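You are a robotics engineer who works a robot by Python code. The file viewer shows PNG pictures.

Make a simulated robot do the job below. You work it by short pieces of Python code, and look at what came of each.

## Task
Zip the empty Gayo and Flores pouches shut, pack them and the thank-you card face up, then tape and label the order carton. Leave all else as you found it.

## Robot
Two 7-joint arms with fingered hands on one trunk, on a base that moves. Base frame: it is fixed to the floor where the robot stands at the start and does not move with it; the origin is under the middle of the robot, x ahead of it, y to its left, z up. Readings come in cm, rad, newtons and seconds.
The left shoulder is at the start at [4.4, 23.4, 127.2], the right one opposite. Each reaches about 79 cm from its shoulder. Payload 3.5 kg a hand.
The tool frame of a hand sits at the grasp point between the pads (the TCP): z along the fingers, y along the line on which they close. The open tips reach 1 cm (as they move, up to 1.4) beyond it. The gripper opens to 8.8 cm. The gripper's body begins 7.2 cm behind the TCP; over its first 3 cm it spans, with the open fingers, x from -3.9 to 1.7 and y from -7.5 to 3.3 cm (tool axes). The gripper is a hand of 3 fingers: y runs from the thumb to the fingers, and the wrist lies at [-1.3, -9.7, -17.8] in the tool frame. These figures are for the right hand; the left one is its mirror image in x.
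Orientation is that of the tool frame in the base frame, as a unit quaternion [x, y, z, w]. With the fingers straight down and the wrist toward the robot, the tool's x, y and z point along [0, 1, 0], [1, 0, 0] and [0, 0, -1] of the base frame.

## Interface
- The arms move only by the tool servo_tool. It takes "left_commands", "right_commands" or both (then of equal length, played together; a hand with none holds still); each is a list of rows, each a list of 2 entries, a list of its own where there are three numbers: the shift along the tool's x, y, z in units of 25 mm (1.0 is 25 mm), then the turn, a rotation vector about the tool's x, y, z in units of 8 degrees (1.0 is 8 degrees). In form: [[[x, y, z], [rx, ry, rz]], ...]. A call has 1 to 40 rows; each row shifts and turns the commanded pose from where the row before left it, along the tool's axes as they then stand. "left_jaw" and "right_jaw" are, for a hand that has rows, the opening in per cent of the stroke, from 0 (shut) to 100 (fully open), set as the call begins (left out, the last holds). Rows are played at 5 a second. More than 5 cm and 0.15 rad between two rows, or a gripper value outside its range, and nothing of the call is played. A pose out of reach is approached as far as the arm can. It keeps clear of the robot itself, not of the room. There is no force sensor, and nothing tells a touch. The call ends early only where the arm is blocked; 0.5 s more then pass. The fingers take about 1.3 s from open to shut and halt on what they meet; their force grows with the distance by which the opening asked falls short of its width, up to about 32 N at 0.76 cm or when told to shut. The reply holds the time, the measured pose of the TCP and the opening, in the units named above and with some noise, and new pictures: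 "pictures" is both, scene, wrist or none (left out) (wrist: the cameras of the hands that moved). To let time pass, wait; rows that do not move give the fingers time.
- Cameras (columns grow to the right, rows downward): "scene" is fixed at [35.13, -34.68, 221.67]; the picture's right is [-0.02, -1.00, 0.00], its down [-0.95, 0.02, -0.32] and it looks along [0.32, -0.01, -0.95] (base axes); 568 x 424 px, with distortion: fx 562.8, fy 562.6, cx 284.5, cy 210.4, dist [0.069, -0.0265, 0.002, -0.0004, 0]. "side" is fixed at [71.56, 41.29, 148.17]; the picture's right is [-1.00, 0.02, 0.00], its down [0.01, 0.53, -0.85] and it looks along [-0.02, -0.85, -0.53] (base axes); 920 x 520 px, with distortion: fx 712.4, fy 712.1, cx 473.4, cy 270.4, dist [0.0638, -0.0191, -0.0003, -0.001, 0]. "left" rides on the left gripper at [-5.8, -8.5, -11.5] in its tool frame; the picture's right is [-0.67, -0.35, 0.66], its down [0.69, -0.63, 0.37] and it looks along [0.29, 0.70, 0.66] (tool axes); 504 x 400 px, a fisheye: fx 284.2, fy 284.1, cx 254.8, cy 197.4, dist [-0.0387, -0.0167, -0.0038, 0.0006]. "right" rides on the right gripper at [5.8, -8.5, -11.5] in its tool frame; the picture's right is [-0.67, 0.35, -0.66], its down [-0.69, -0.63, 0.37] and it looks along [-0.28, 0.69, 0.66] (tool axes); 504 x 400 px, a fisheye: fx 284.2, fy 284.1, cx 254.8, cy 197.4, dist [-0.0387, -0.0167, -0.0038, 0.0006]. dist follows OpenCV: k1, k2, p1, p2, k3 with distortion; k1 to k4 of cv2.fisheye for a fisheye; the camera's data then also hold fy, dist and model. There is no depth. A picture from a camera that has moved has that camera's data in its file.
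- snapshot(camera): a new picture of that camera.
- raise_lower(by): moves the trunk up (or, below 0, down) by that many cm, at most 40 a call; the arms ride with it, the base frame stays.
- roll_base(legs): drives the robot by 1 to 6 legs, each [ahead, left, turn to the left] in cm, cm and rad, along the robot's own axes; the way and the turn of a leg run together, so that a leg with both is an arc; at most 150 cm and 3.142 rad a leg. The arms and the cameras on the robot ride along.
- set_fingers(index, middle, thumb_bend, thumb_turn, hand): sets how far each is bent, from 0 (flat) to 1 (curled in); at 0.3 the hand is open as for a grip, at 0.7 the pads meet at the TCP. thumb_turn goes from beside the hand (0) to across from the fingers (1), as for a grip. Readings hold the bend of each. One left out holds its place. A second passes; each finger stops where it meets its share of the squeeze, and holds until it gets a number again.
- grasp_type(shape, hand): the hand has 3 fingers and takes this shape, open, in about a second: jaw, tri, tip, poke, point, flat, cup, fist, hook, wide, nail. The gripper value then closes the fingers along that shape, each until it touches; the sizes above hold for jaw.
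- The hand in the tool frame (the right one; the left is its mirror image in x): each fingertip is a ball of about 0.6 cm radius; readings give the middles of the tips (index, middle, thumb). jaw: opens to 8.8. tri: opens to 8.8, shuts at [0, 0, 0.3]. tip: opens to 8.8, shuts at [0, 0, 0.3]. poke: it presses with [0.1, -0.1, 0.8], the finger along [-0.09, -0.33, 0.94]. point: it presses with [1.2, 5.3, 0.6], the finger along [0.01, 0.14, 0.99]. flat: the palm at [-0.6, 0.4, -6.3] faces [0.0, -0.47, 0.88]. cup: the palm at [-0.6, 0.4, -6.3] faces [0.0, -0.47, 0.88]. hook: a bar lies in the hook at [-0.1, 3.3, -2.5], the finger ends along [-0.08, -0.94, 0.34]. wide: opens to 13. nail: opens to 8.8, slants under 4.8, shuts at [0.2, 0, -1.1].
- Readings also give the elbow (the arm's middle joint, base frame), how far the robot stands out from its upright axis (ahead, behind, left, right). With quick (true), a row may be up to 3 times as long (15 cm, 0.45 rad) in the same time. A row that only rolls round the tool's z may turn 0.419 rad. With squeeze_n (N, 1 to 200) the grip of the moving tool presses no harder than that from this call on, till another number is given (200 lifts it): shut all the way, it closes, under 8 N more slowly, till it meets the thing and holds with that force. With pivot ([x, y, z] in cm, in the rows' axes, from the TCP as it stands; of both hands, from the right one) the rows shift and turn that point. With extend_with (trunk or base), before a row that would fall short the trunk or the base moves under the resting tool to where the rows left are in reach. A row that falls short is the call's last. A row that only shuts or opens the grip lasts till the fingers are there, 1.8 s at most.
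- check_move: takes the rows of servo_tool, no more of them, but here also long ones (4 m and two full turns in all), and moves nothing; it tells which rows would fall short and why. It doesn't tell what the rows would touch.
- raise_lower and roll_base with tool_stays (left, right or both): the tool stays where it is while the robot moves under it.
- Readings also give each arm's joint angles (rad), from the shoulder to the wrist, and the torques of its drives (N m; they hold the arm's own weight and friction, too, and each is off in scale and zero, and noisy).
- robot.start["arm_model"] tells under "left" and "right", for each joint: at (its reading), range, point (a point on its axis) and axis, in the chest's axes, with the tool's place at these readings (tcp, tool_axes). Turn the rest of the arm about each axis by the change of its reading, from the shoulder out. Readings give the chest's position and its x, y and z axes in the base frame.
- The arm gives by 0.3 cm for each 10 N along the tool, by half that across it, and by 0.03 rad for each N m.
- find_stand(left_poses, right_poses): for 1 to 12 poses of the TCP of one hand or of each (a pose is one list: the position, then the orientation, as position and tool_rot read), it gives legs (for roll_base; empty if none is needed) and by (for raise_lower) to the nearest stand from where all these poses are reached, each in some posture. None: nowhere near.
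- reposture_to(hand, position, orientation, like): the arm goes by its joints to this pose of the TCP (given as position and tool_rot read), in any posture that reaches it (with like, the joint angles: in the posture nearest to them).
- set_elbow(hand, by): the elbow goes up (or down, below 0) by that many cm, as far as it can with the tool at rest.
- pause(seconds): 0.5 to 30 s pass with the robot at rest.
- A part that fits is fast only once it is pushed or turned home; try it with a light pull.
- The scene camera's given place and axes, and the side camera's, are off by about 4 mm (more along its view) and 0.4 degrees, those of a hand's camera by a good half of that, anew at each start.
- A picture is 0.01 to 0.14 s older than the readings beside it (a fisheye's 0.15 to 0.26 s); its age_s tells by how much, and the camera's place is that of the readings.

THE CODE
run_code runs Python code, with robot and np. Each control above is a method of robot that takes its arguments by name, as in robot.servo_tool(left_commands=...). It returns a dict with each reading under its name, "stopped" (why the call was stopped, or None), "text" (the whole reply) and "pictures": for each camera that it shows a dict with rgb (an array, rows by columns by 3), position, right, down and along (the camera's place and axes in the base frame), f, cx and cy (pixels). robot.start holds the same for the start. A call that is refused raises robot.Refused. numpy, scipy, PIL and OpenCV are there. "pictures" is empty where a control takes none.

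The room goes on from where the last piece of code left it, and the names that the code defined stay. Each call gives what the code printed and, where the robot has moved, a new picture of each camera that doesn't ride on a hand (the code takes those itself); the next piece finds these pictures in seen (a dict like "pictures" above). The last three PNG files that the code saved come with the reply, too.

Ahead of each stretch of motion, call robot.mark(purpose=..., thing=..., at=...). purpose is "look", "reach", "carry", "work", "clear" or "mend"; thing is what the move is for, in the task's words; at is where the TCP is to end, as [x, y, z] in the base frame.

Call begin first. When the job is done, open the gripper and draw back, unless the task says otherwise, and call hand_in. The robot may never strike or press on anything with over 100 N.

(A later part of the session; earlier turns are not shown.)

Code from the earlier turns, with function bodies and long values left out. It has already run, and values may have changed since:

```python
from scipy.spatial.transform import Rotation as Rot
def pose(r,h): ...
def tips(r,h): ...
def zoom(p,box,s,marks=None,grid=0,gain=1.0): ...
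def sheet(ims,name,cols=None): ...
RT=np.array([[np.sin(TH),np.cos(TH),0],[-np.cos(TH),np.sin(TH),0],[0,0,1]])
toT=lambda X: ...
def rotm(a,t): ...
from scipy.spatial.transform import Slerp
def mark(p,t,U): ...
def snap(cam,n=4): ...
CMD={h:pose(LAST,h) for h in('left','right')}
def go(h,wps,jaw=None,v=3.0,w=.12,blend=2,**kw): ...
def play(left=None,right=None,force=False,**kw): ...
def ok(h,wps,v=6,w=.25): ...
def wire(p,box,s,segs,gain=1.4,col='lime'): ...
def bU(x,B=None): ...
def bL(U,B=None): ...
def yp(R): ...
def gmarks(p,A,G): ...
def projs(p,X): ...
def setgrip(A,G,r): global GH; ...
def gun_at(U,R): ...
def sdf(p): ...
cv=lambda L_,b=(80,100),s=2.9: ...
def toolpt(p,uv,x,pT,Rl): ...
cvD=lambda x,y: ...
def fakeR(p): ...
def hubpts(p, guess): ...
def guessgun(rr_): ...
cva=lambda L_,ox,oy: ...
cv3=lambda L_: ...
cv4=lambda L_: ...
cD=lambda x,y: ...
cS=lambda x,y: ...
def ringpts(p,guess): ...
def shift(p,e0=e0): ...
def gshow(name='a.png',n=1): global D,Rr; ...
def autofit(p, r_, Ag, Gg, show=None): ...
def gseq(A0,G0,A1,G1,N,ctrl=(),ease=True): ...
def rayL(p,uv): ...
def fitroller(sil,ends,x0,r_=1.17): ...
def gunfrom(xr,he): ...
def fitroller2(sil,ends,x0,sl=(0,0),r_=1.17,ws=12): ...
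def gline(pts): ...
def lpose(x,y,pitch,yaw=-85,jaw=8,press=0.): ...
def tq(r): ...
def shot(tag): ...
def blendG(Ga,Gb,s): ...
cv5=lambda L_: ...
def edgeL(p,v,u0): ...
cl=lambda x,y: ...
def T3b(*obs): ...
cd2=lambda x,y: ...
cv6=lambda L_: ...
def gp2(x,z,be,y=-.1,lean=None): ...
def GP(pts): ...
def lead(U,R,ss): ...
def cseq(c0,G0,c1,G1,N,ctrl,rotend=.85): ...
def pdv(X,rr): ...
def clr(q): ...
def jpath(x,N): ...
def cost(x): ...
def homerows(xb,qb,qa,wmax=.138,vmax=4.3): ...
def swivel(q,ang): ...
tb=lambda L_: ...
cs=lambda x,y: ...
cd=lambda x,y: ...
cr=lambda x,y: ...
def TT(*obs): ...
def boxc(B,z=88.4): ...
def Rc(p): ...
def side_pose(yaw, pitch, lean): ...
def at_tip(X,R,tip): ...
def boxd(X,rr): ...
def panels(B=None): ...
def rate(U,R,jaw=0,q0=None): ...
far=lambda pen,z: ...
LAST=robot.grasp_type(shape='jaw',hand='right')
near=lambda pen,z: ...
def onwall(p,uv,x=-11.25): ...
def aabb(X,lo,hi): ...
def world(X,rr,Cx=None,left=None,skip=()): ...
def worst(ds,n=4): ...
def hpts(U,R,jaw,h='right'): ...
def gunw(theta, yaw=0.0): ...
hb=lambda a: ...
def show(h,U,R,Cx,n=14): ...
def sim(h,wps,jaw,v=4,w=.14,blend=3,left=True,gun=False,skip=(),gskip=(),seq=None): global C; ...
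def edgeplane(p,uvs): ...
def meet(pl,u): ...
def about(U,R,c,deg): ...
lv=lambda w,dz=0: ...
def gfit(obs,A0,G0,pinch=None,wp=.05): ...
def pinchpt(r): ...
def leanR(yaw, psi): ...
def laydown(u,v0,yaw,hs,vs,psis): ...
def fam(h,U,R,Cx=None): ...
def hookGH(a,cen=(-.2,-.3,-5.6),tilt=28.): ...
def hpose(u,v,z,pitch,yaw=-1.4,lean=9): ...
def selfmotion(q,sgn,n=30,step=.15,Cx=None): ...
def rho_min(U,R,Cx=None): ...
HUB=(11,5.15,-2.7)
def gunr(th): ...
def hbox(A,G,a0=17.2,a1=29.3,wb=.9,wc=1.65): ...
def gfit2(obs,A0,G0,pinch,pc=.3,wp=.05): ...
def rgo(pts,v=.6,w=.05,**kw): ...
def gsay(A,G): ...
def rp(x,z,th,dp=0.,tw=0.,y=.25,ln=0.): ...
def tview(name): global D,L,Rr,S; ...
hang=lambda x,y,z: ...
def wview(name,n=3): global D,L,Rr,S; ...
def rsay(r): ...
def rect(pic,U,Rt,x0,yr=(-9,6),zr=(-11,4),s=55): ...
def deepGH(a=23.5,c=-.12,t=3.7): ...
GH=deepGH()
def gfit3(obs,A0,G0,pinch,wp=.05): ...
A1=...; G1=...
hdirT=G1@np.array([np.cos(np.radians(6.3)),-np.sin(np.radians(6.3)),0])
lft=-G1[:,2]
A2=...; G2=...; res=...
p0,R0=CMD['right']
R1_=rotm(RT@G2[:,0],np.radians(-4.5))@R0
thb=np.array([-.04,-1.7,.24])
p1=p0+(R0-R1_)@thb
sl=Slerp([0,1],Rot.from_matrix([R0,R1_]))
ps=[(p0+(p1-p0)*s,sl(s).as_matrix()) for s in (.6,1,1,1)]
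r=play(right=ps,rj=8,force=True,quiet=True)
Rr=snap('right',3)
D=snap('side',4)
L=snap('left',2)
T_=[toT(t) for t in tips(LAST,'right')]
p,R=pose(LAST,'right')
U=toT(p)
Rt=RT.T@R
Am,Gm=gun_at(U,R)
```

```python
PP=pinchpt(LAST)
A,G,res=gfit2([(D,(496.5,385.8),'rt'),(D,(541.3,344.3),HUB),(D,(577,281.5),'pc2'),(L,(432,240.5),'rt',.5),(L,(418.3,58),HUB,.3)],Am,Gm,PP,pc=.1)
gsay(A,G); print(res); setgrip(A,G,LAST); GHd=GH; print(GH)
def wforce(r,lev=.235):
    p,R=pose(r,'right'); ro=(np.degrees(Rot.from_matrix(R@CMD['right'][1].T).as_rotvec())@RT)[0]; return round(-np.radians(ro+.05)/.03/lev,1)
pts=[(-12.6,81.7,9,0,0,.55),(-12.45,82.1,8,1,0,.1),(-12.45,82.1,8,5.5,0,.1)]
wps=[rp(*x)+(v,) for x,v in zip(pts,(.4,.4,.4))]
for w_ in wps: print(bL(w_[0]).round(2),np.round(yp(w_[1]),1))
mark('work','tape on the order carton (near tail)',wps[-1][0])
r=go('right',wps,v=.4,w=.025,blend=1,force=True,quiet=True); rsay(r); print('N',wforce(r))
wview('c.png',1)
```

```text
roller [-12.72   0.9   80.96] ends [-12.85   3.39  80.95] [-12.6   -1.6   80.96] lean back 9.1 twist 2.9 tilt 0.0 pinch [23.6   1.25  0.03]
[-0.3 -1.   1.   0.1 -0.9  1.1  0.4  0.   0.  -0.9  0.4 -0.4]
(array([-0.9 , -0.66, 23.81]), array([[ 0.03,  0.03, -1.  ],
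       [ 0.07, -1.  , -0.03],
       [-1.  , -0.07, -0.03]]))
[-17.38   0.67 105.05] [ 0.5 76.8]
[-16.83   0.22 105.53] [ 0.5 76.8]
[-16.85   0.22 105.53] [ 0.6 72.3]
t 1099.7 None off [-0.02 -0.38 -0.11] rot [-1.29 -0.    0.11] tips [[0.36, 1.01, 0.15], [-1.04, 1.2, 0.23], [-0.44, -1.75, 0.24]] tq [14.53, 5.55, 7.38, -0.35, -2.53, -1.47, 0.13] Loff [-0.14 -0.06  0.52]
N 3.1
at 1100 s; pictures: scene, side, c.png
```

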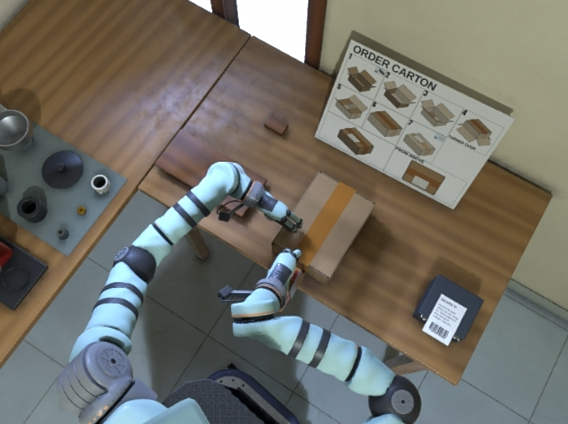

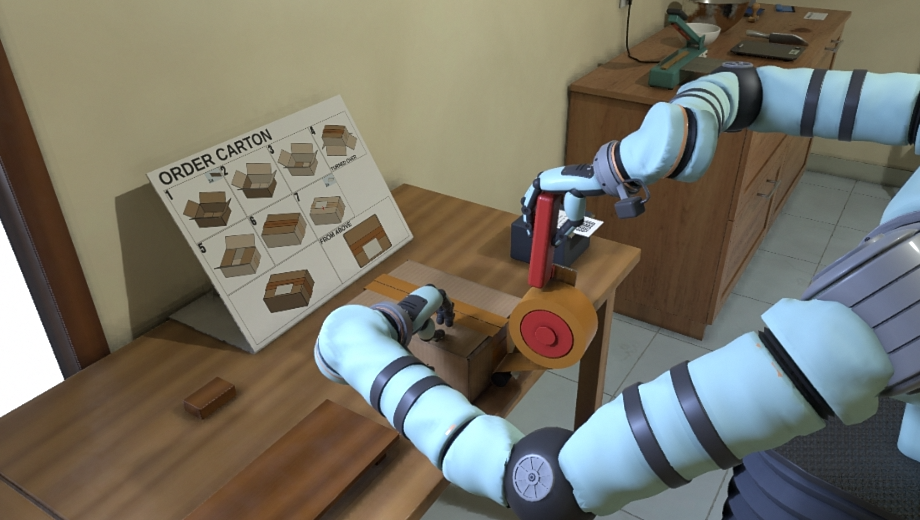

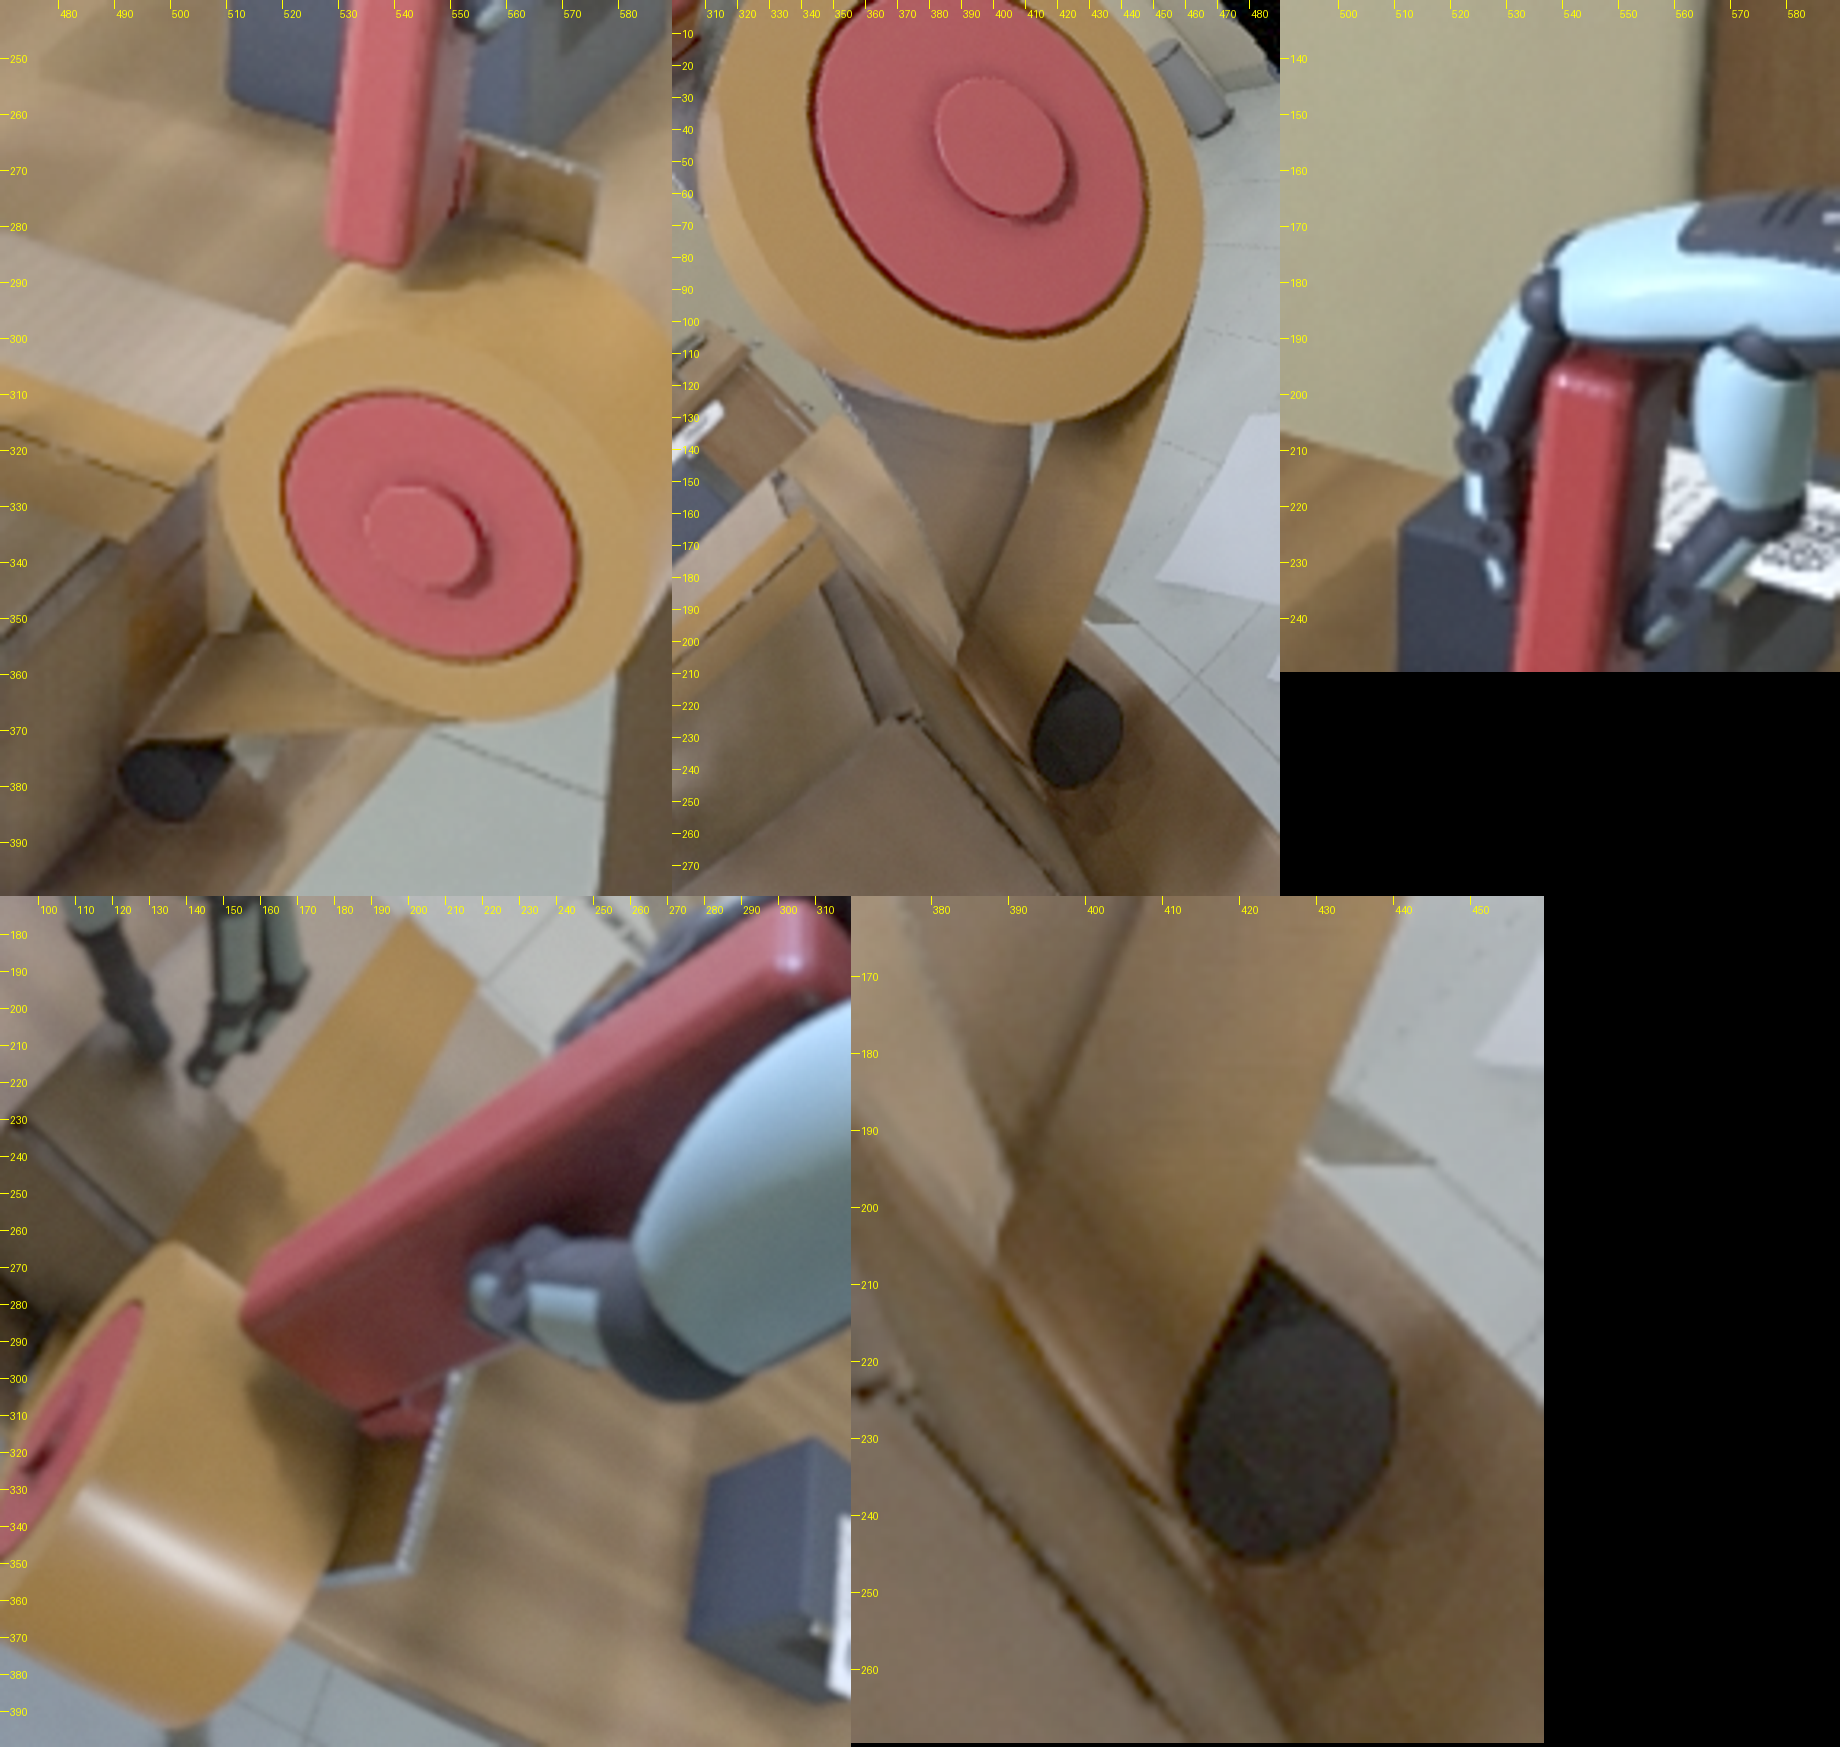

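```python
PP=pinchpt(LAST)
A,G,res=gfit2([(D,(498,379.3),'rt'),(D,(545,335.5),HUB),(D,(576.3,271.3),'pc2'),(L,(426,230),'rt',.5),(L,(402,44.5),HUB,.3)],A,G,PP,pc=.1)
gsay(A,G); print(res)
sheet([zoom(L,(370,160,460,270),7.7,grid=10,gain=2.1,marks=np.vstack([gmarks(L,A,G),projs(L,[bU([-11.21,y,82.1]) for y in np.arange(-4,4.1,1)])]))],'a.png')
```

```text
roller [-12.59   0.67  81.92] ends [-12.92   3.15  81.93] [-12.27  -1.8   81.91] lean back 8.8 twist 7.5 tilt -0.2 pinch [23.68  1.31  0.13]
[-0.4 -0.6  0.6 -0.4  0.3  0.6  0.4  0.2  0.3 -0.1  0.9  0.2]
at 1100 s; pictures: a.png
```

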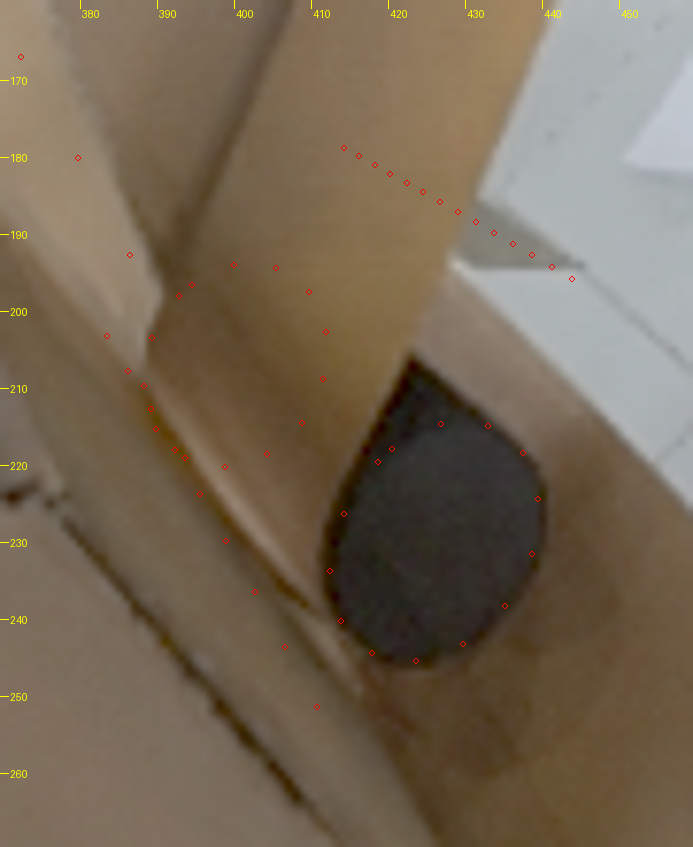

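```python
r=rgo([(-12.45,82.15,8,6.8,-8,-.05)],v=.3,w=.035); print('N',wforce(r))
wview('b.png',1)
```

```text
t 1101.0 None off [ 0.01 -0.31 -0.13] rot [-1.58  0.16  0.12] tips [[0.35, 0.96, 0.2], [-1.04, 1.2, 0.23], [-0.24, -1.88, 0.12]] tq [15.07, 5.31, 6.92, -1.05, -2.52, -1.92, 0.19] Loff [-0.1  -0.01  0.61]
N 3.8
at 1101 s; pictures: scene, side, b.png
```

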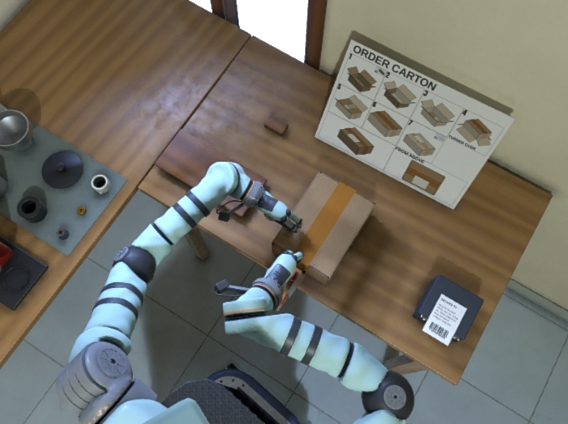

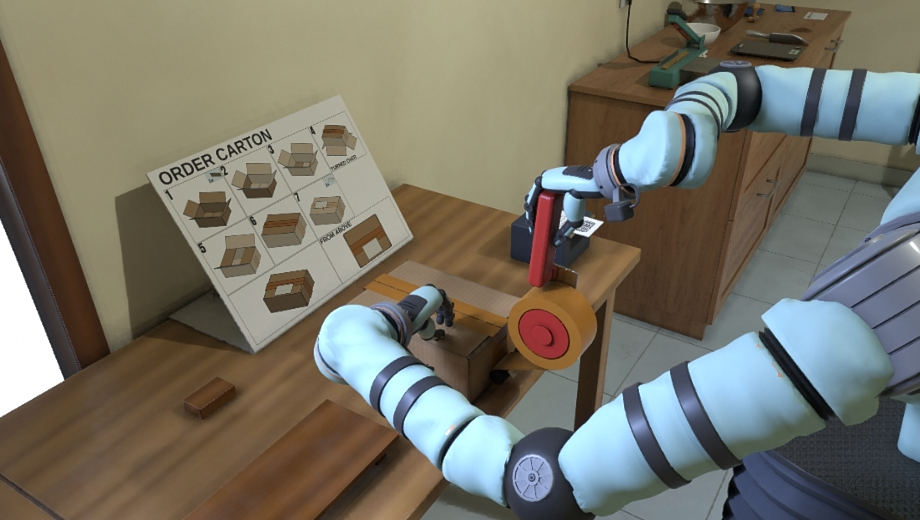

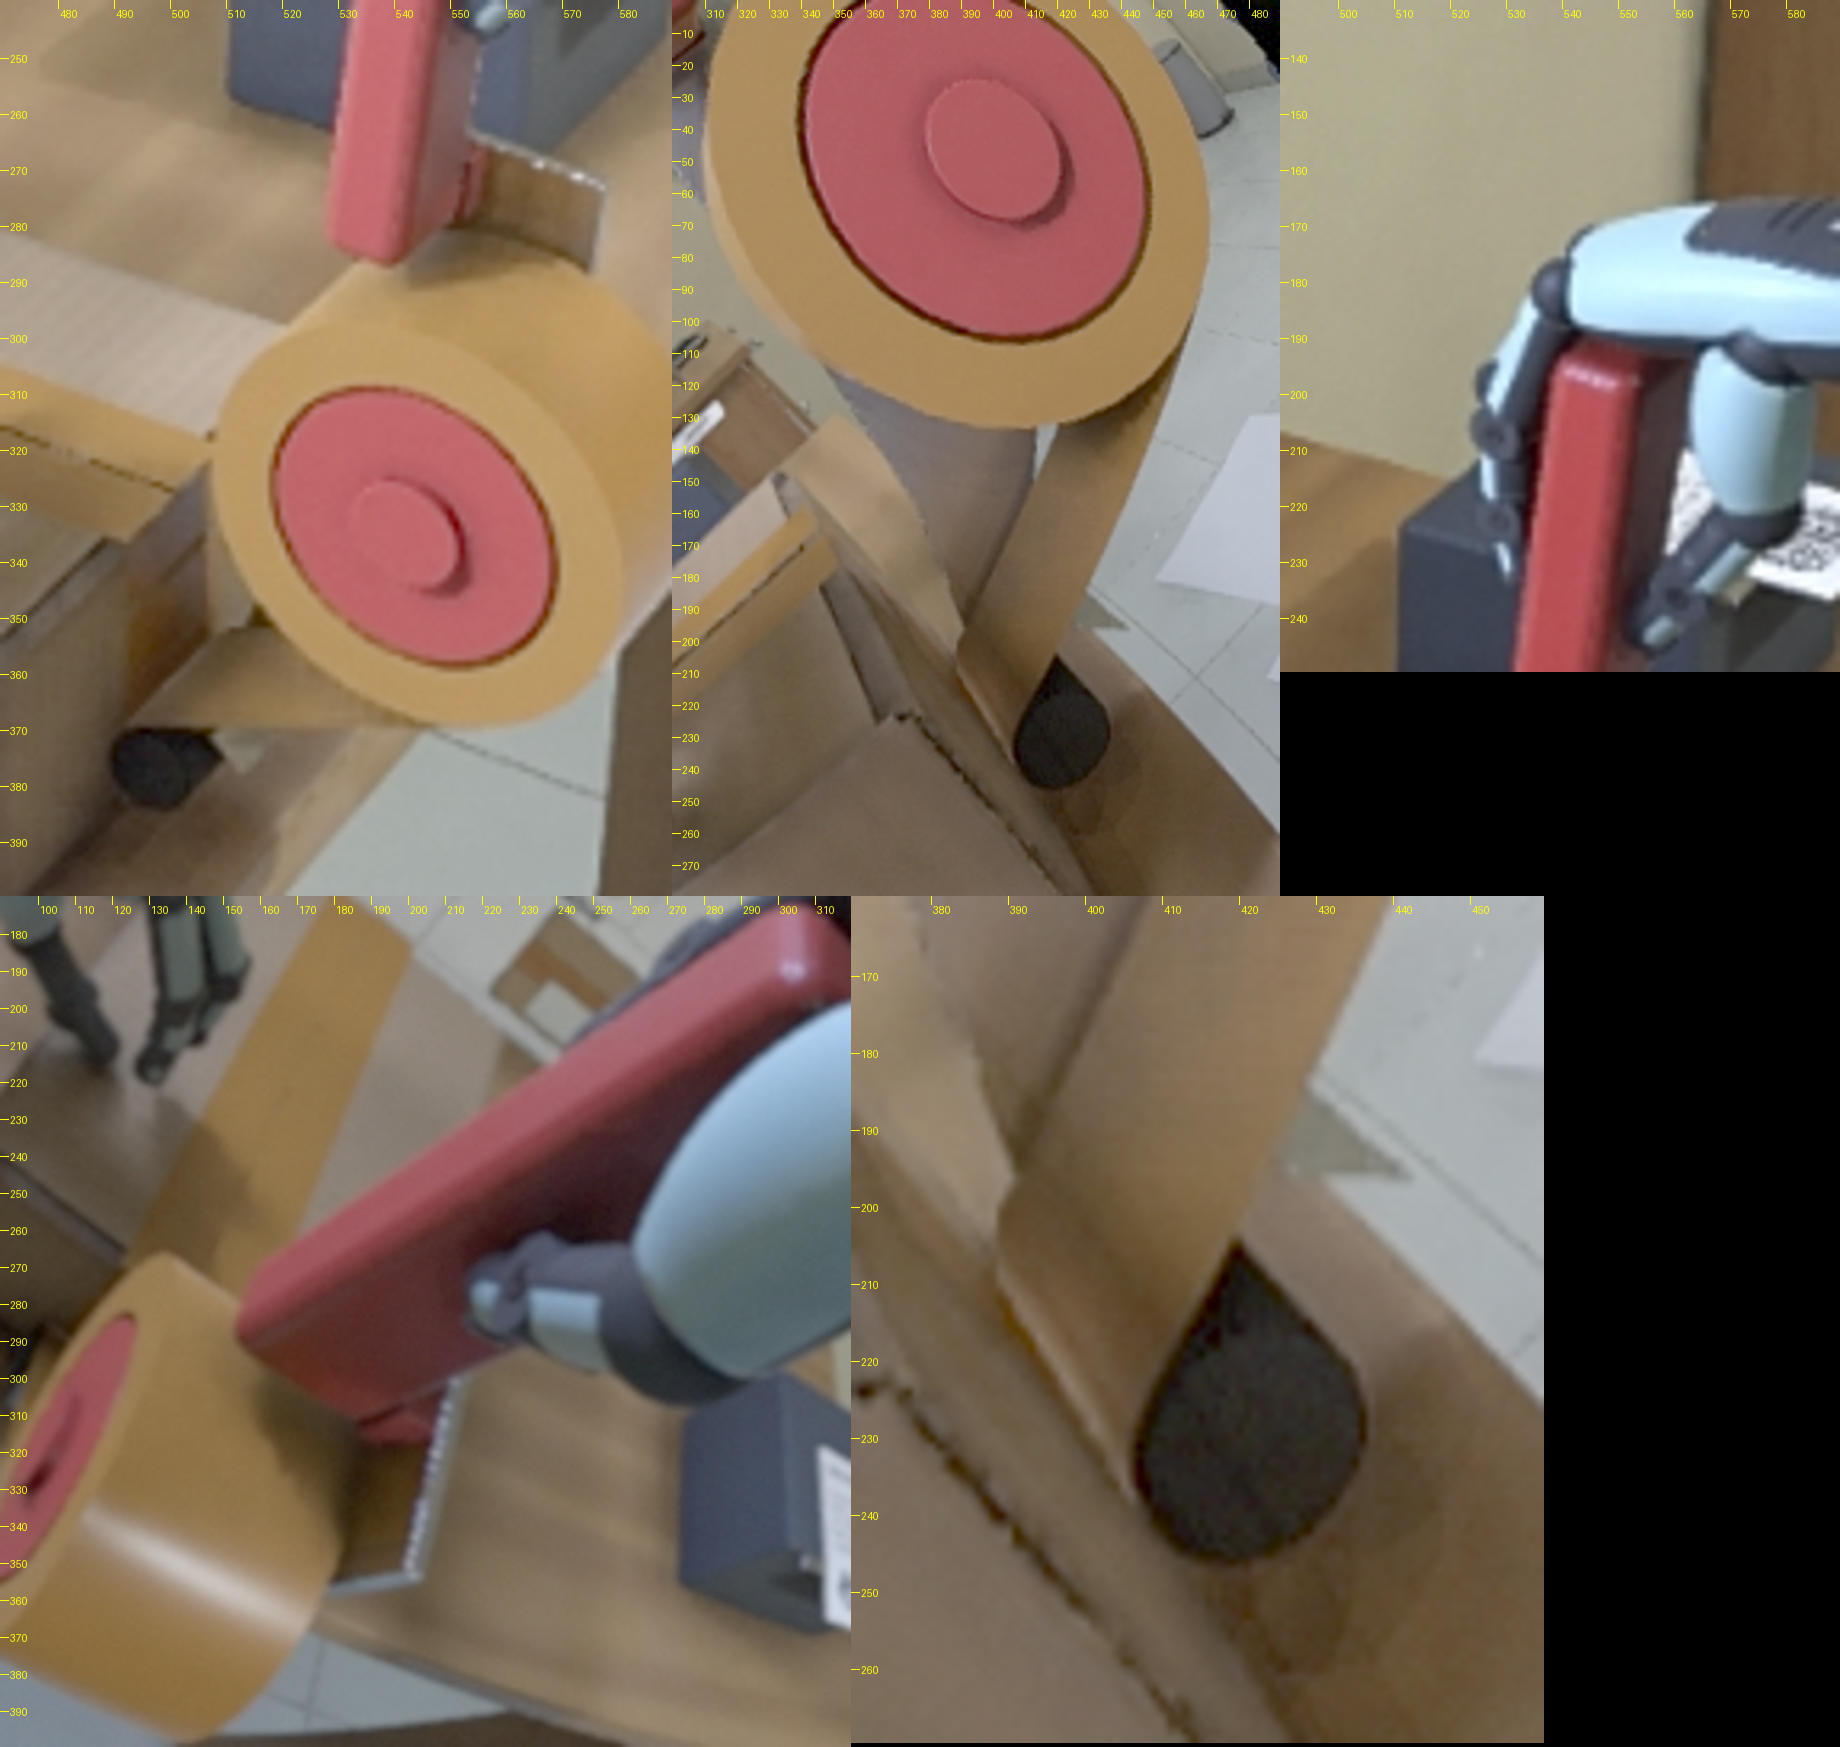

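```python
pts=[(-12.45,82.3,8,8,-8,-.05),(-12.45,85.0,8,8,-8,-.15)]
mark('work','tape on the order carton (near tail)',rp(-12.45,87.9,8,8,-8,-.15)[0])
r=rgo(pts,v=.4,w=.03); N=wforce(r); print('N',N); La=snap('left',1)
if not r['stopped'] and abs(r['right_fingertips'][2][0])<.8:
    dpp=8+np.clip((4.3-N)*1.6,-1,1.5)
    r=rgo([(-12.45,85.4,8,dpp,-8,-.15),(-12.45,87.9,8,dpp,-8,-.2)],v=.4,w=.03); print('N',wforce(r),dpp)
S,D,L,Rr=snap('scene',1),snap('side',3),snap('left',1),snap('right',1)
sheet([zoom(D,(470,270,590,400),5.2,grid=10,gain=1.9),zoom(La,(320,90,460,260),4.2,grid=10,gain=2.0),zoom(L,(320,90,460,260),4.2,grid=10,gain=2.0),zoom(Rr,(90,170,320,400),2.7,grid=10,gain=1.6),zoom(D,(480,320,545,395),9,grid=5,gain=2.3)],'a.png',3)
```

```text
t 1103.1 None off [ 0.09 -0.4  -0.4 ] rot [-1.92 -0.04  0.12] tips [[0.62, 0.91, 0.19], [-1.05, 1.08, 0.17], [-0.2, -1.9, 0.16]] tq [14.99, 6.59, 7.09, -1.1, -2.86, -1.91, 0.27] Loff [-0.08 -0.01  0.59]
N 4.6
t 1105.4 None off [-0.09 -0.26 -0.19] rot [-1.6  -0.15  0.11] tips [[0.62, 0.91, 0.19], [-1.05, 1.08, 0.17], [-0.08, -2.0, 0.22]] tq [15.08, 7.05, 7.11, -1.37, -2.78, -2.05, 0.38] Loff [-0.08  0.01  0.57]
N 3.8 7.5200000000000005
at 1105 s; pictures: scene, side, a.png
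```

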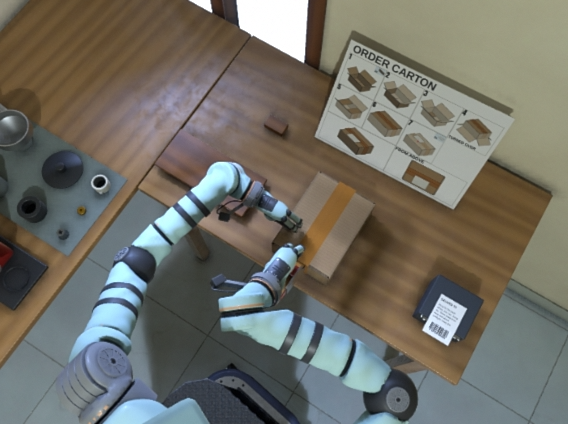

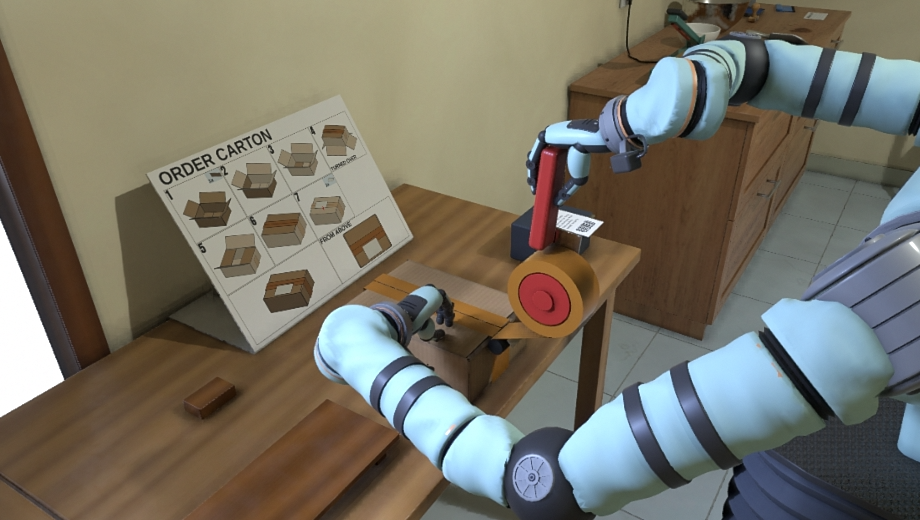

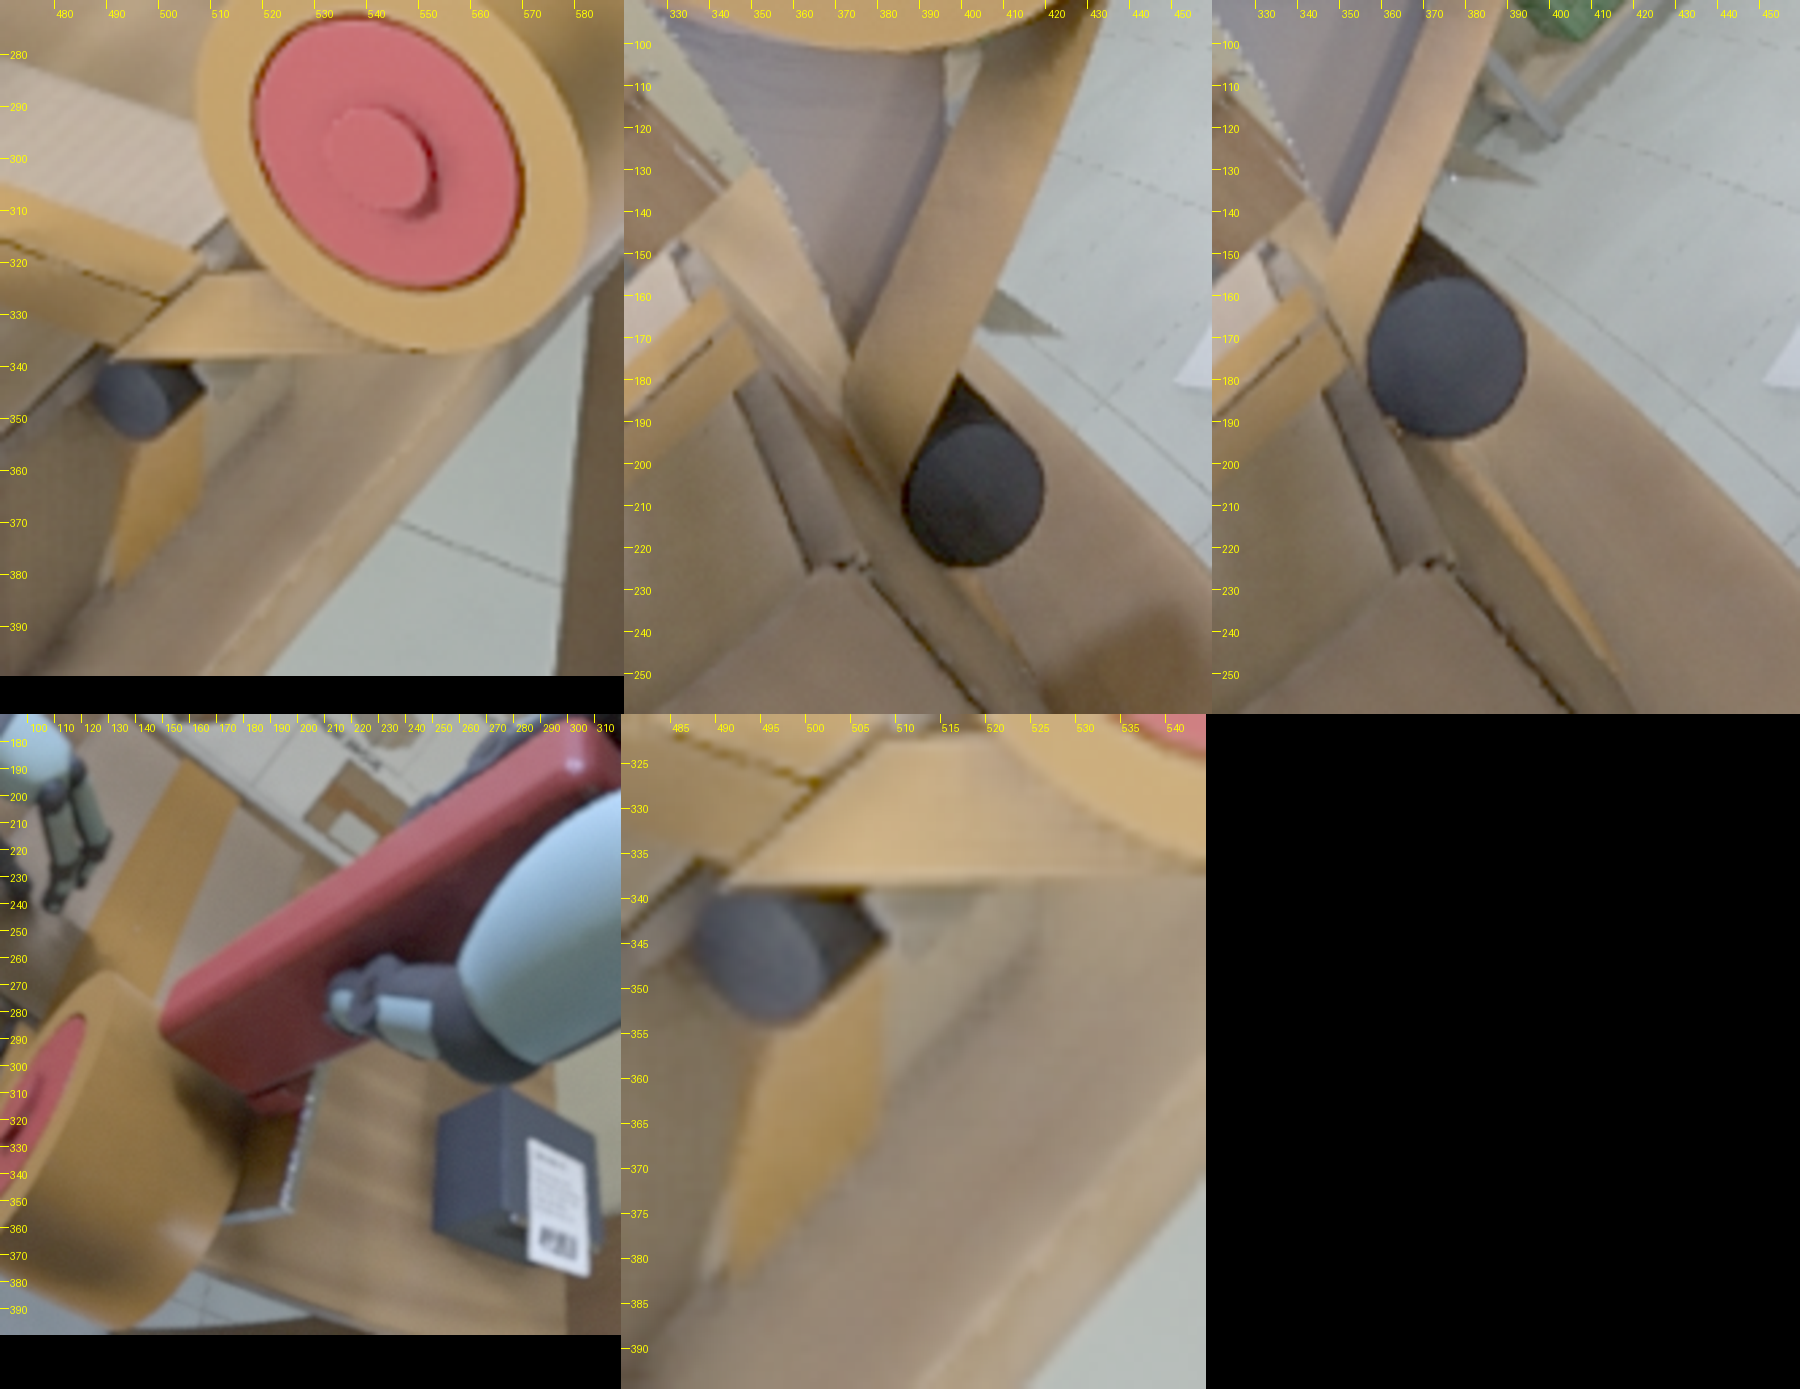

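```python
pts=[(-12.35,88.45,5,7.2,-7,-.3),(-12.25,88.6,-16,6.5,-5,-.5),(-11.85,89.05,-16,5.5,-4,-.5),(-11.0,89.15,-16,3.5,-3,-.5),(-6.8,89.1,-15.5,3,-2,-.5)]
wps=[rp(*x)+(v,) for x,v in zip(pts,(.6,1.2,.3,.3,.45))]
for w_ in wps: print(bL(w_[0]).round(2),np.round(yp(w_[1]),1))
o_=ok('right',wps); print(o_)
if o_[0]:
    mark('work','tape on the order carton (near tail)',wps[-1][0])
    r=go('right',wps,v=1.,w=.06,blend=1,force=True,quiet=True); rsay(r); print(wforce(r,.055))
    S,D,L,Rr=snap('scene',2),snap('side',4),snap('left',2),snap('right',1)
    sheet([zoom(D,(420,200,560,400),4.4,grid=10,gain=1.7),zoom(L,(200,20,420,260),3.6,grid=10,gain=1.8),zoom(Rr,(60,150,320,400),3.2,grid=10,gain=1.6),zoom(D,(470,305,545,395),9.5,grid=5,gain=2.1)],'b.png',2)
```

```text
[-15.51  -0.19 112.08] [-6.4 73.7]
[ -6.73  -0.39 111.8 ] [-4.9 95.3]
[ -6.33  -0.39 112.24] [-4.  96.3]
[ -5.47  -0.39 112.34] [-3.1 98.3]
[ -1.48  -0.39 112.34] [-2.1 98.4]
(False, [1, 3, 4, 5, 6], "right hand would fall short: row 6 (row 6: the arm would meet the robot's body; short by 1.3 cm and 0.0 rad; no clear posture reaches the last pose from here; it does with the base 10.0 cm ahead and 0.0 to the left; it does with the tool turned by [0.087, -0.506, -0.07] rad about the base axes; with extend_with the robot looks for a place from which the rows are in reach)")
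at 1105 s; pictures: scene, side
```

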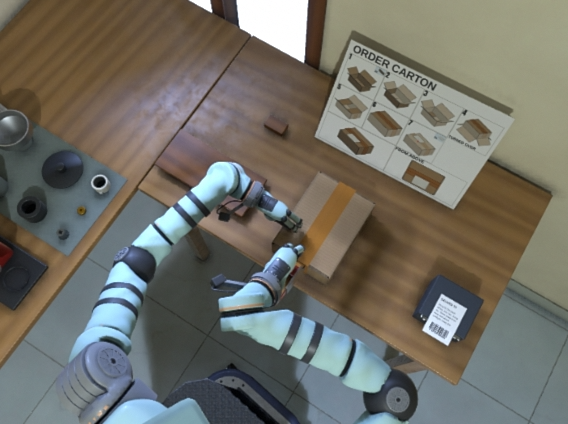

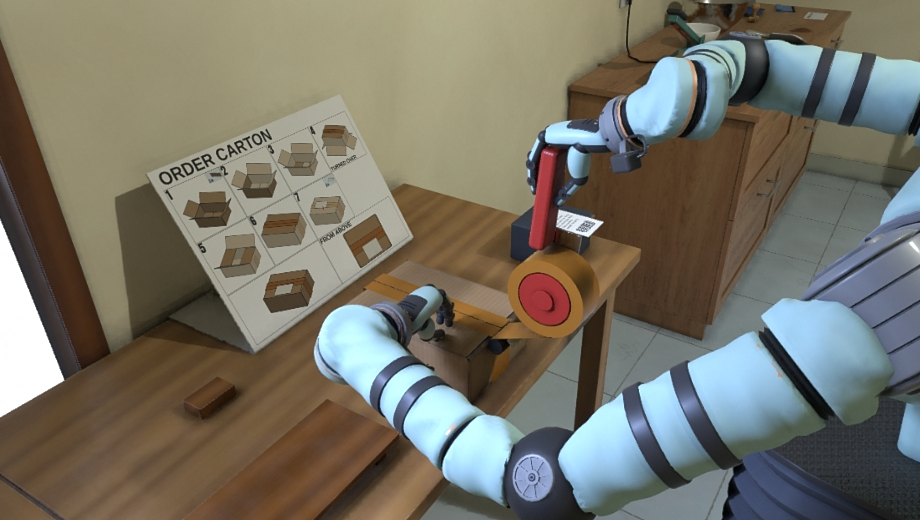

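```python
pts=[(-12.35,88.45,5,7.2,-7,-.3),(-12.25,88.6,-14,6.5,-5,-.5),(-11.85,89.05,-14,5.3,-4,-.5),(-11.0,89.2,-14,3,-3,-.5),(-6.8,89.15,-10,1.8,-1,-.5)]
wps=[rp(*x)+(v,) for x,v in zip(pts,(.6,1.2,.3,.3,.35))]
for w_ in wps: print(bL(w_[0]).round(2),np.round(yp(w_[1]),1))
o_=ok('right',wps); print(o_)
if o_[0]:
    mark('work','tape on the order carton (near tail)',wps[-1][0])
    r=go('right',wps,v=1.,w=.06,blend=1,force=True,quiet=True); rsay(r); print(wforce(r,.03))
    S,D,L,Rr=snap('scene',2),snap('side',4),snap('left',2),snap('right',1)
    sheet([zoom(D,(420,200,560,400),4.4,grid=10,gain=1.7),zoom(L,(200,20,420,260),3.6,grid=10,gain=1.8),zoom(Rr,(60,150,320,400),3.2,grid=10,gain=1.6),zoom(D,(470,305,545,395),9.5,grid=5,gain=2.1)],'b.png',2)
```

```text
[-15.51  -0.19 112.08] [-6.4 73.7]
[ -7.54  -0.39 111.97] [-4.9 93.3]
[ -7.14  -0.39 112.42] [-4.  94.5]
[ -6.28  -0.39 112.57] [-3.1 96.8]
[ -3.73  -0.38 112.79] [-1.  94.1]
(True, [1, 3, 4, 5, 6], 'every row is in reach')
t 1110.4 None off [ 0.11 -0.28  0.55] rot [-0.38 -0.16 -0.17] tips [[0.68, 1.16, 0.2], [-0.91, 1.33, 0.14], [-0.07, -1.75, 0.1]] tq [10.28, 4.92, 1.61, 0.88, -0.18, -0.11, 0.03] Loff [-0.08 -0.01  0.58]
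6.3
at 1110 s; pictures: scene, side, b.png
```

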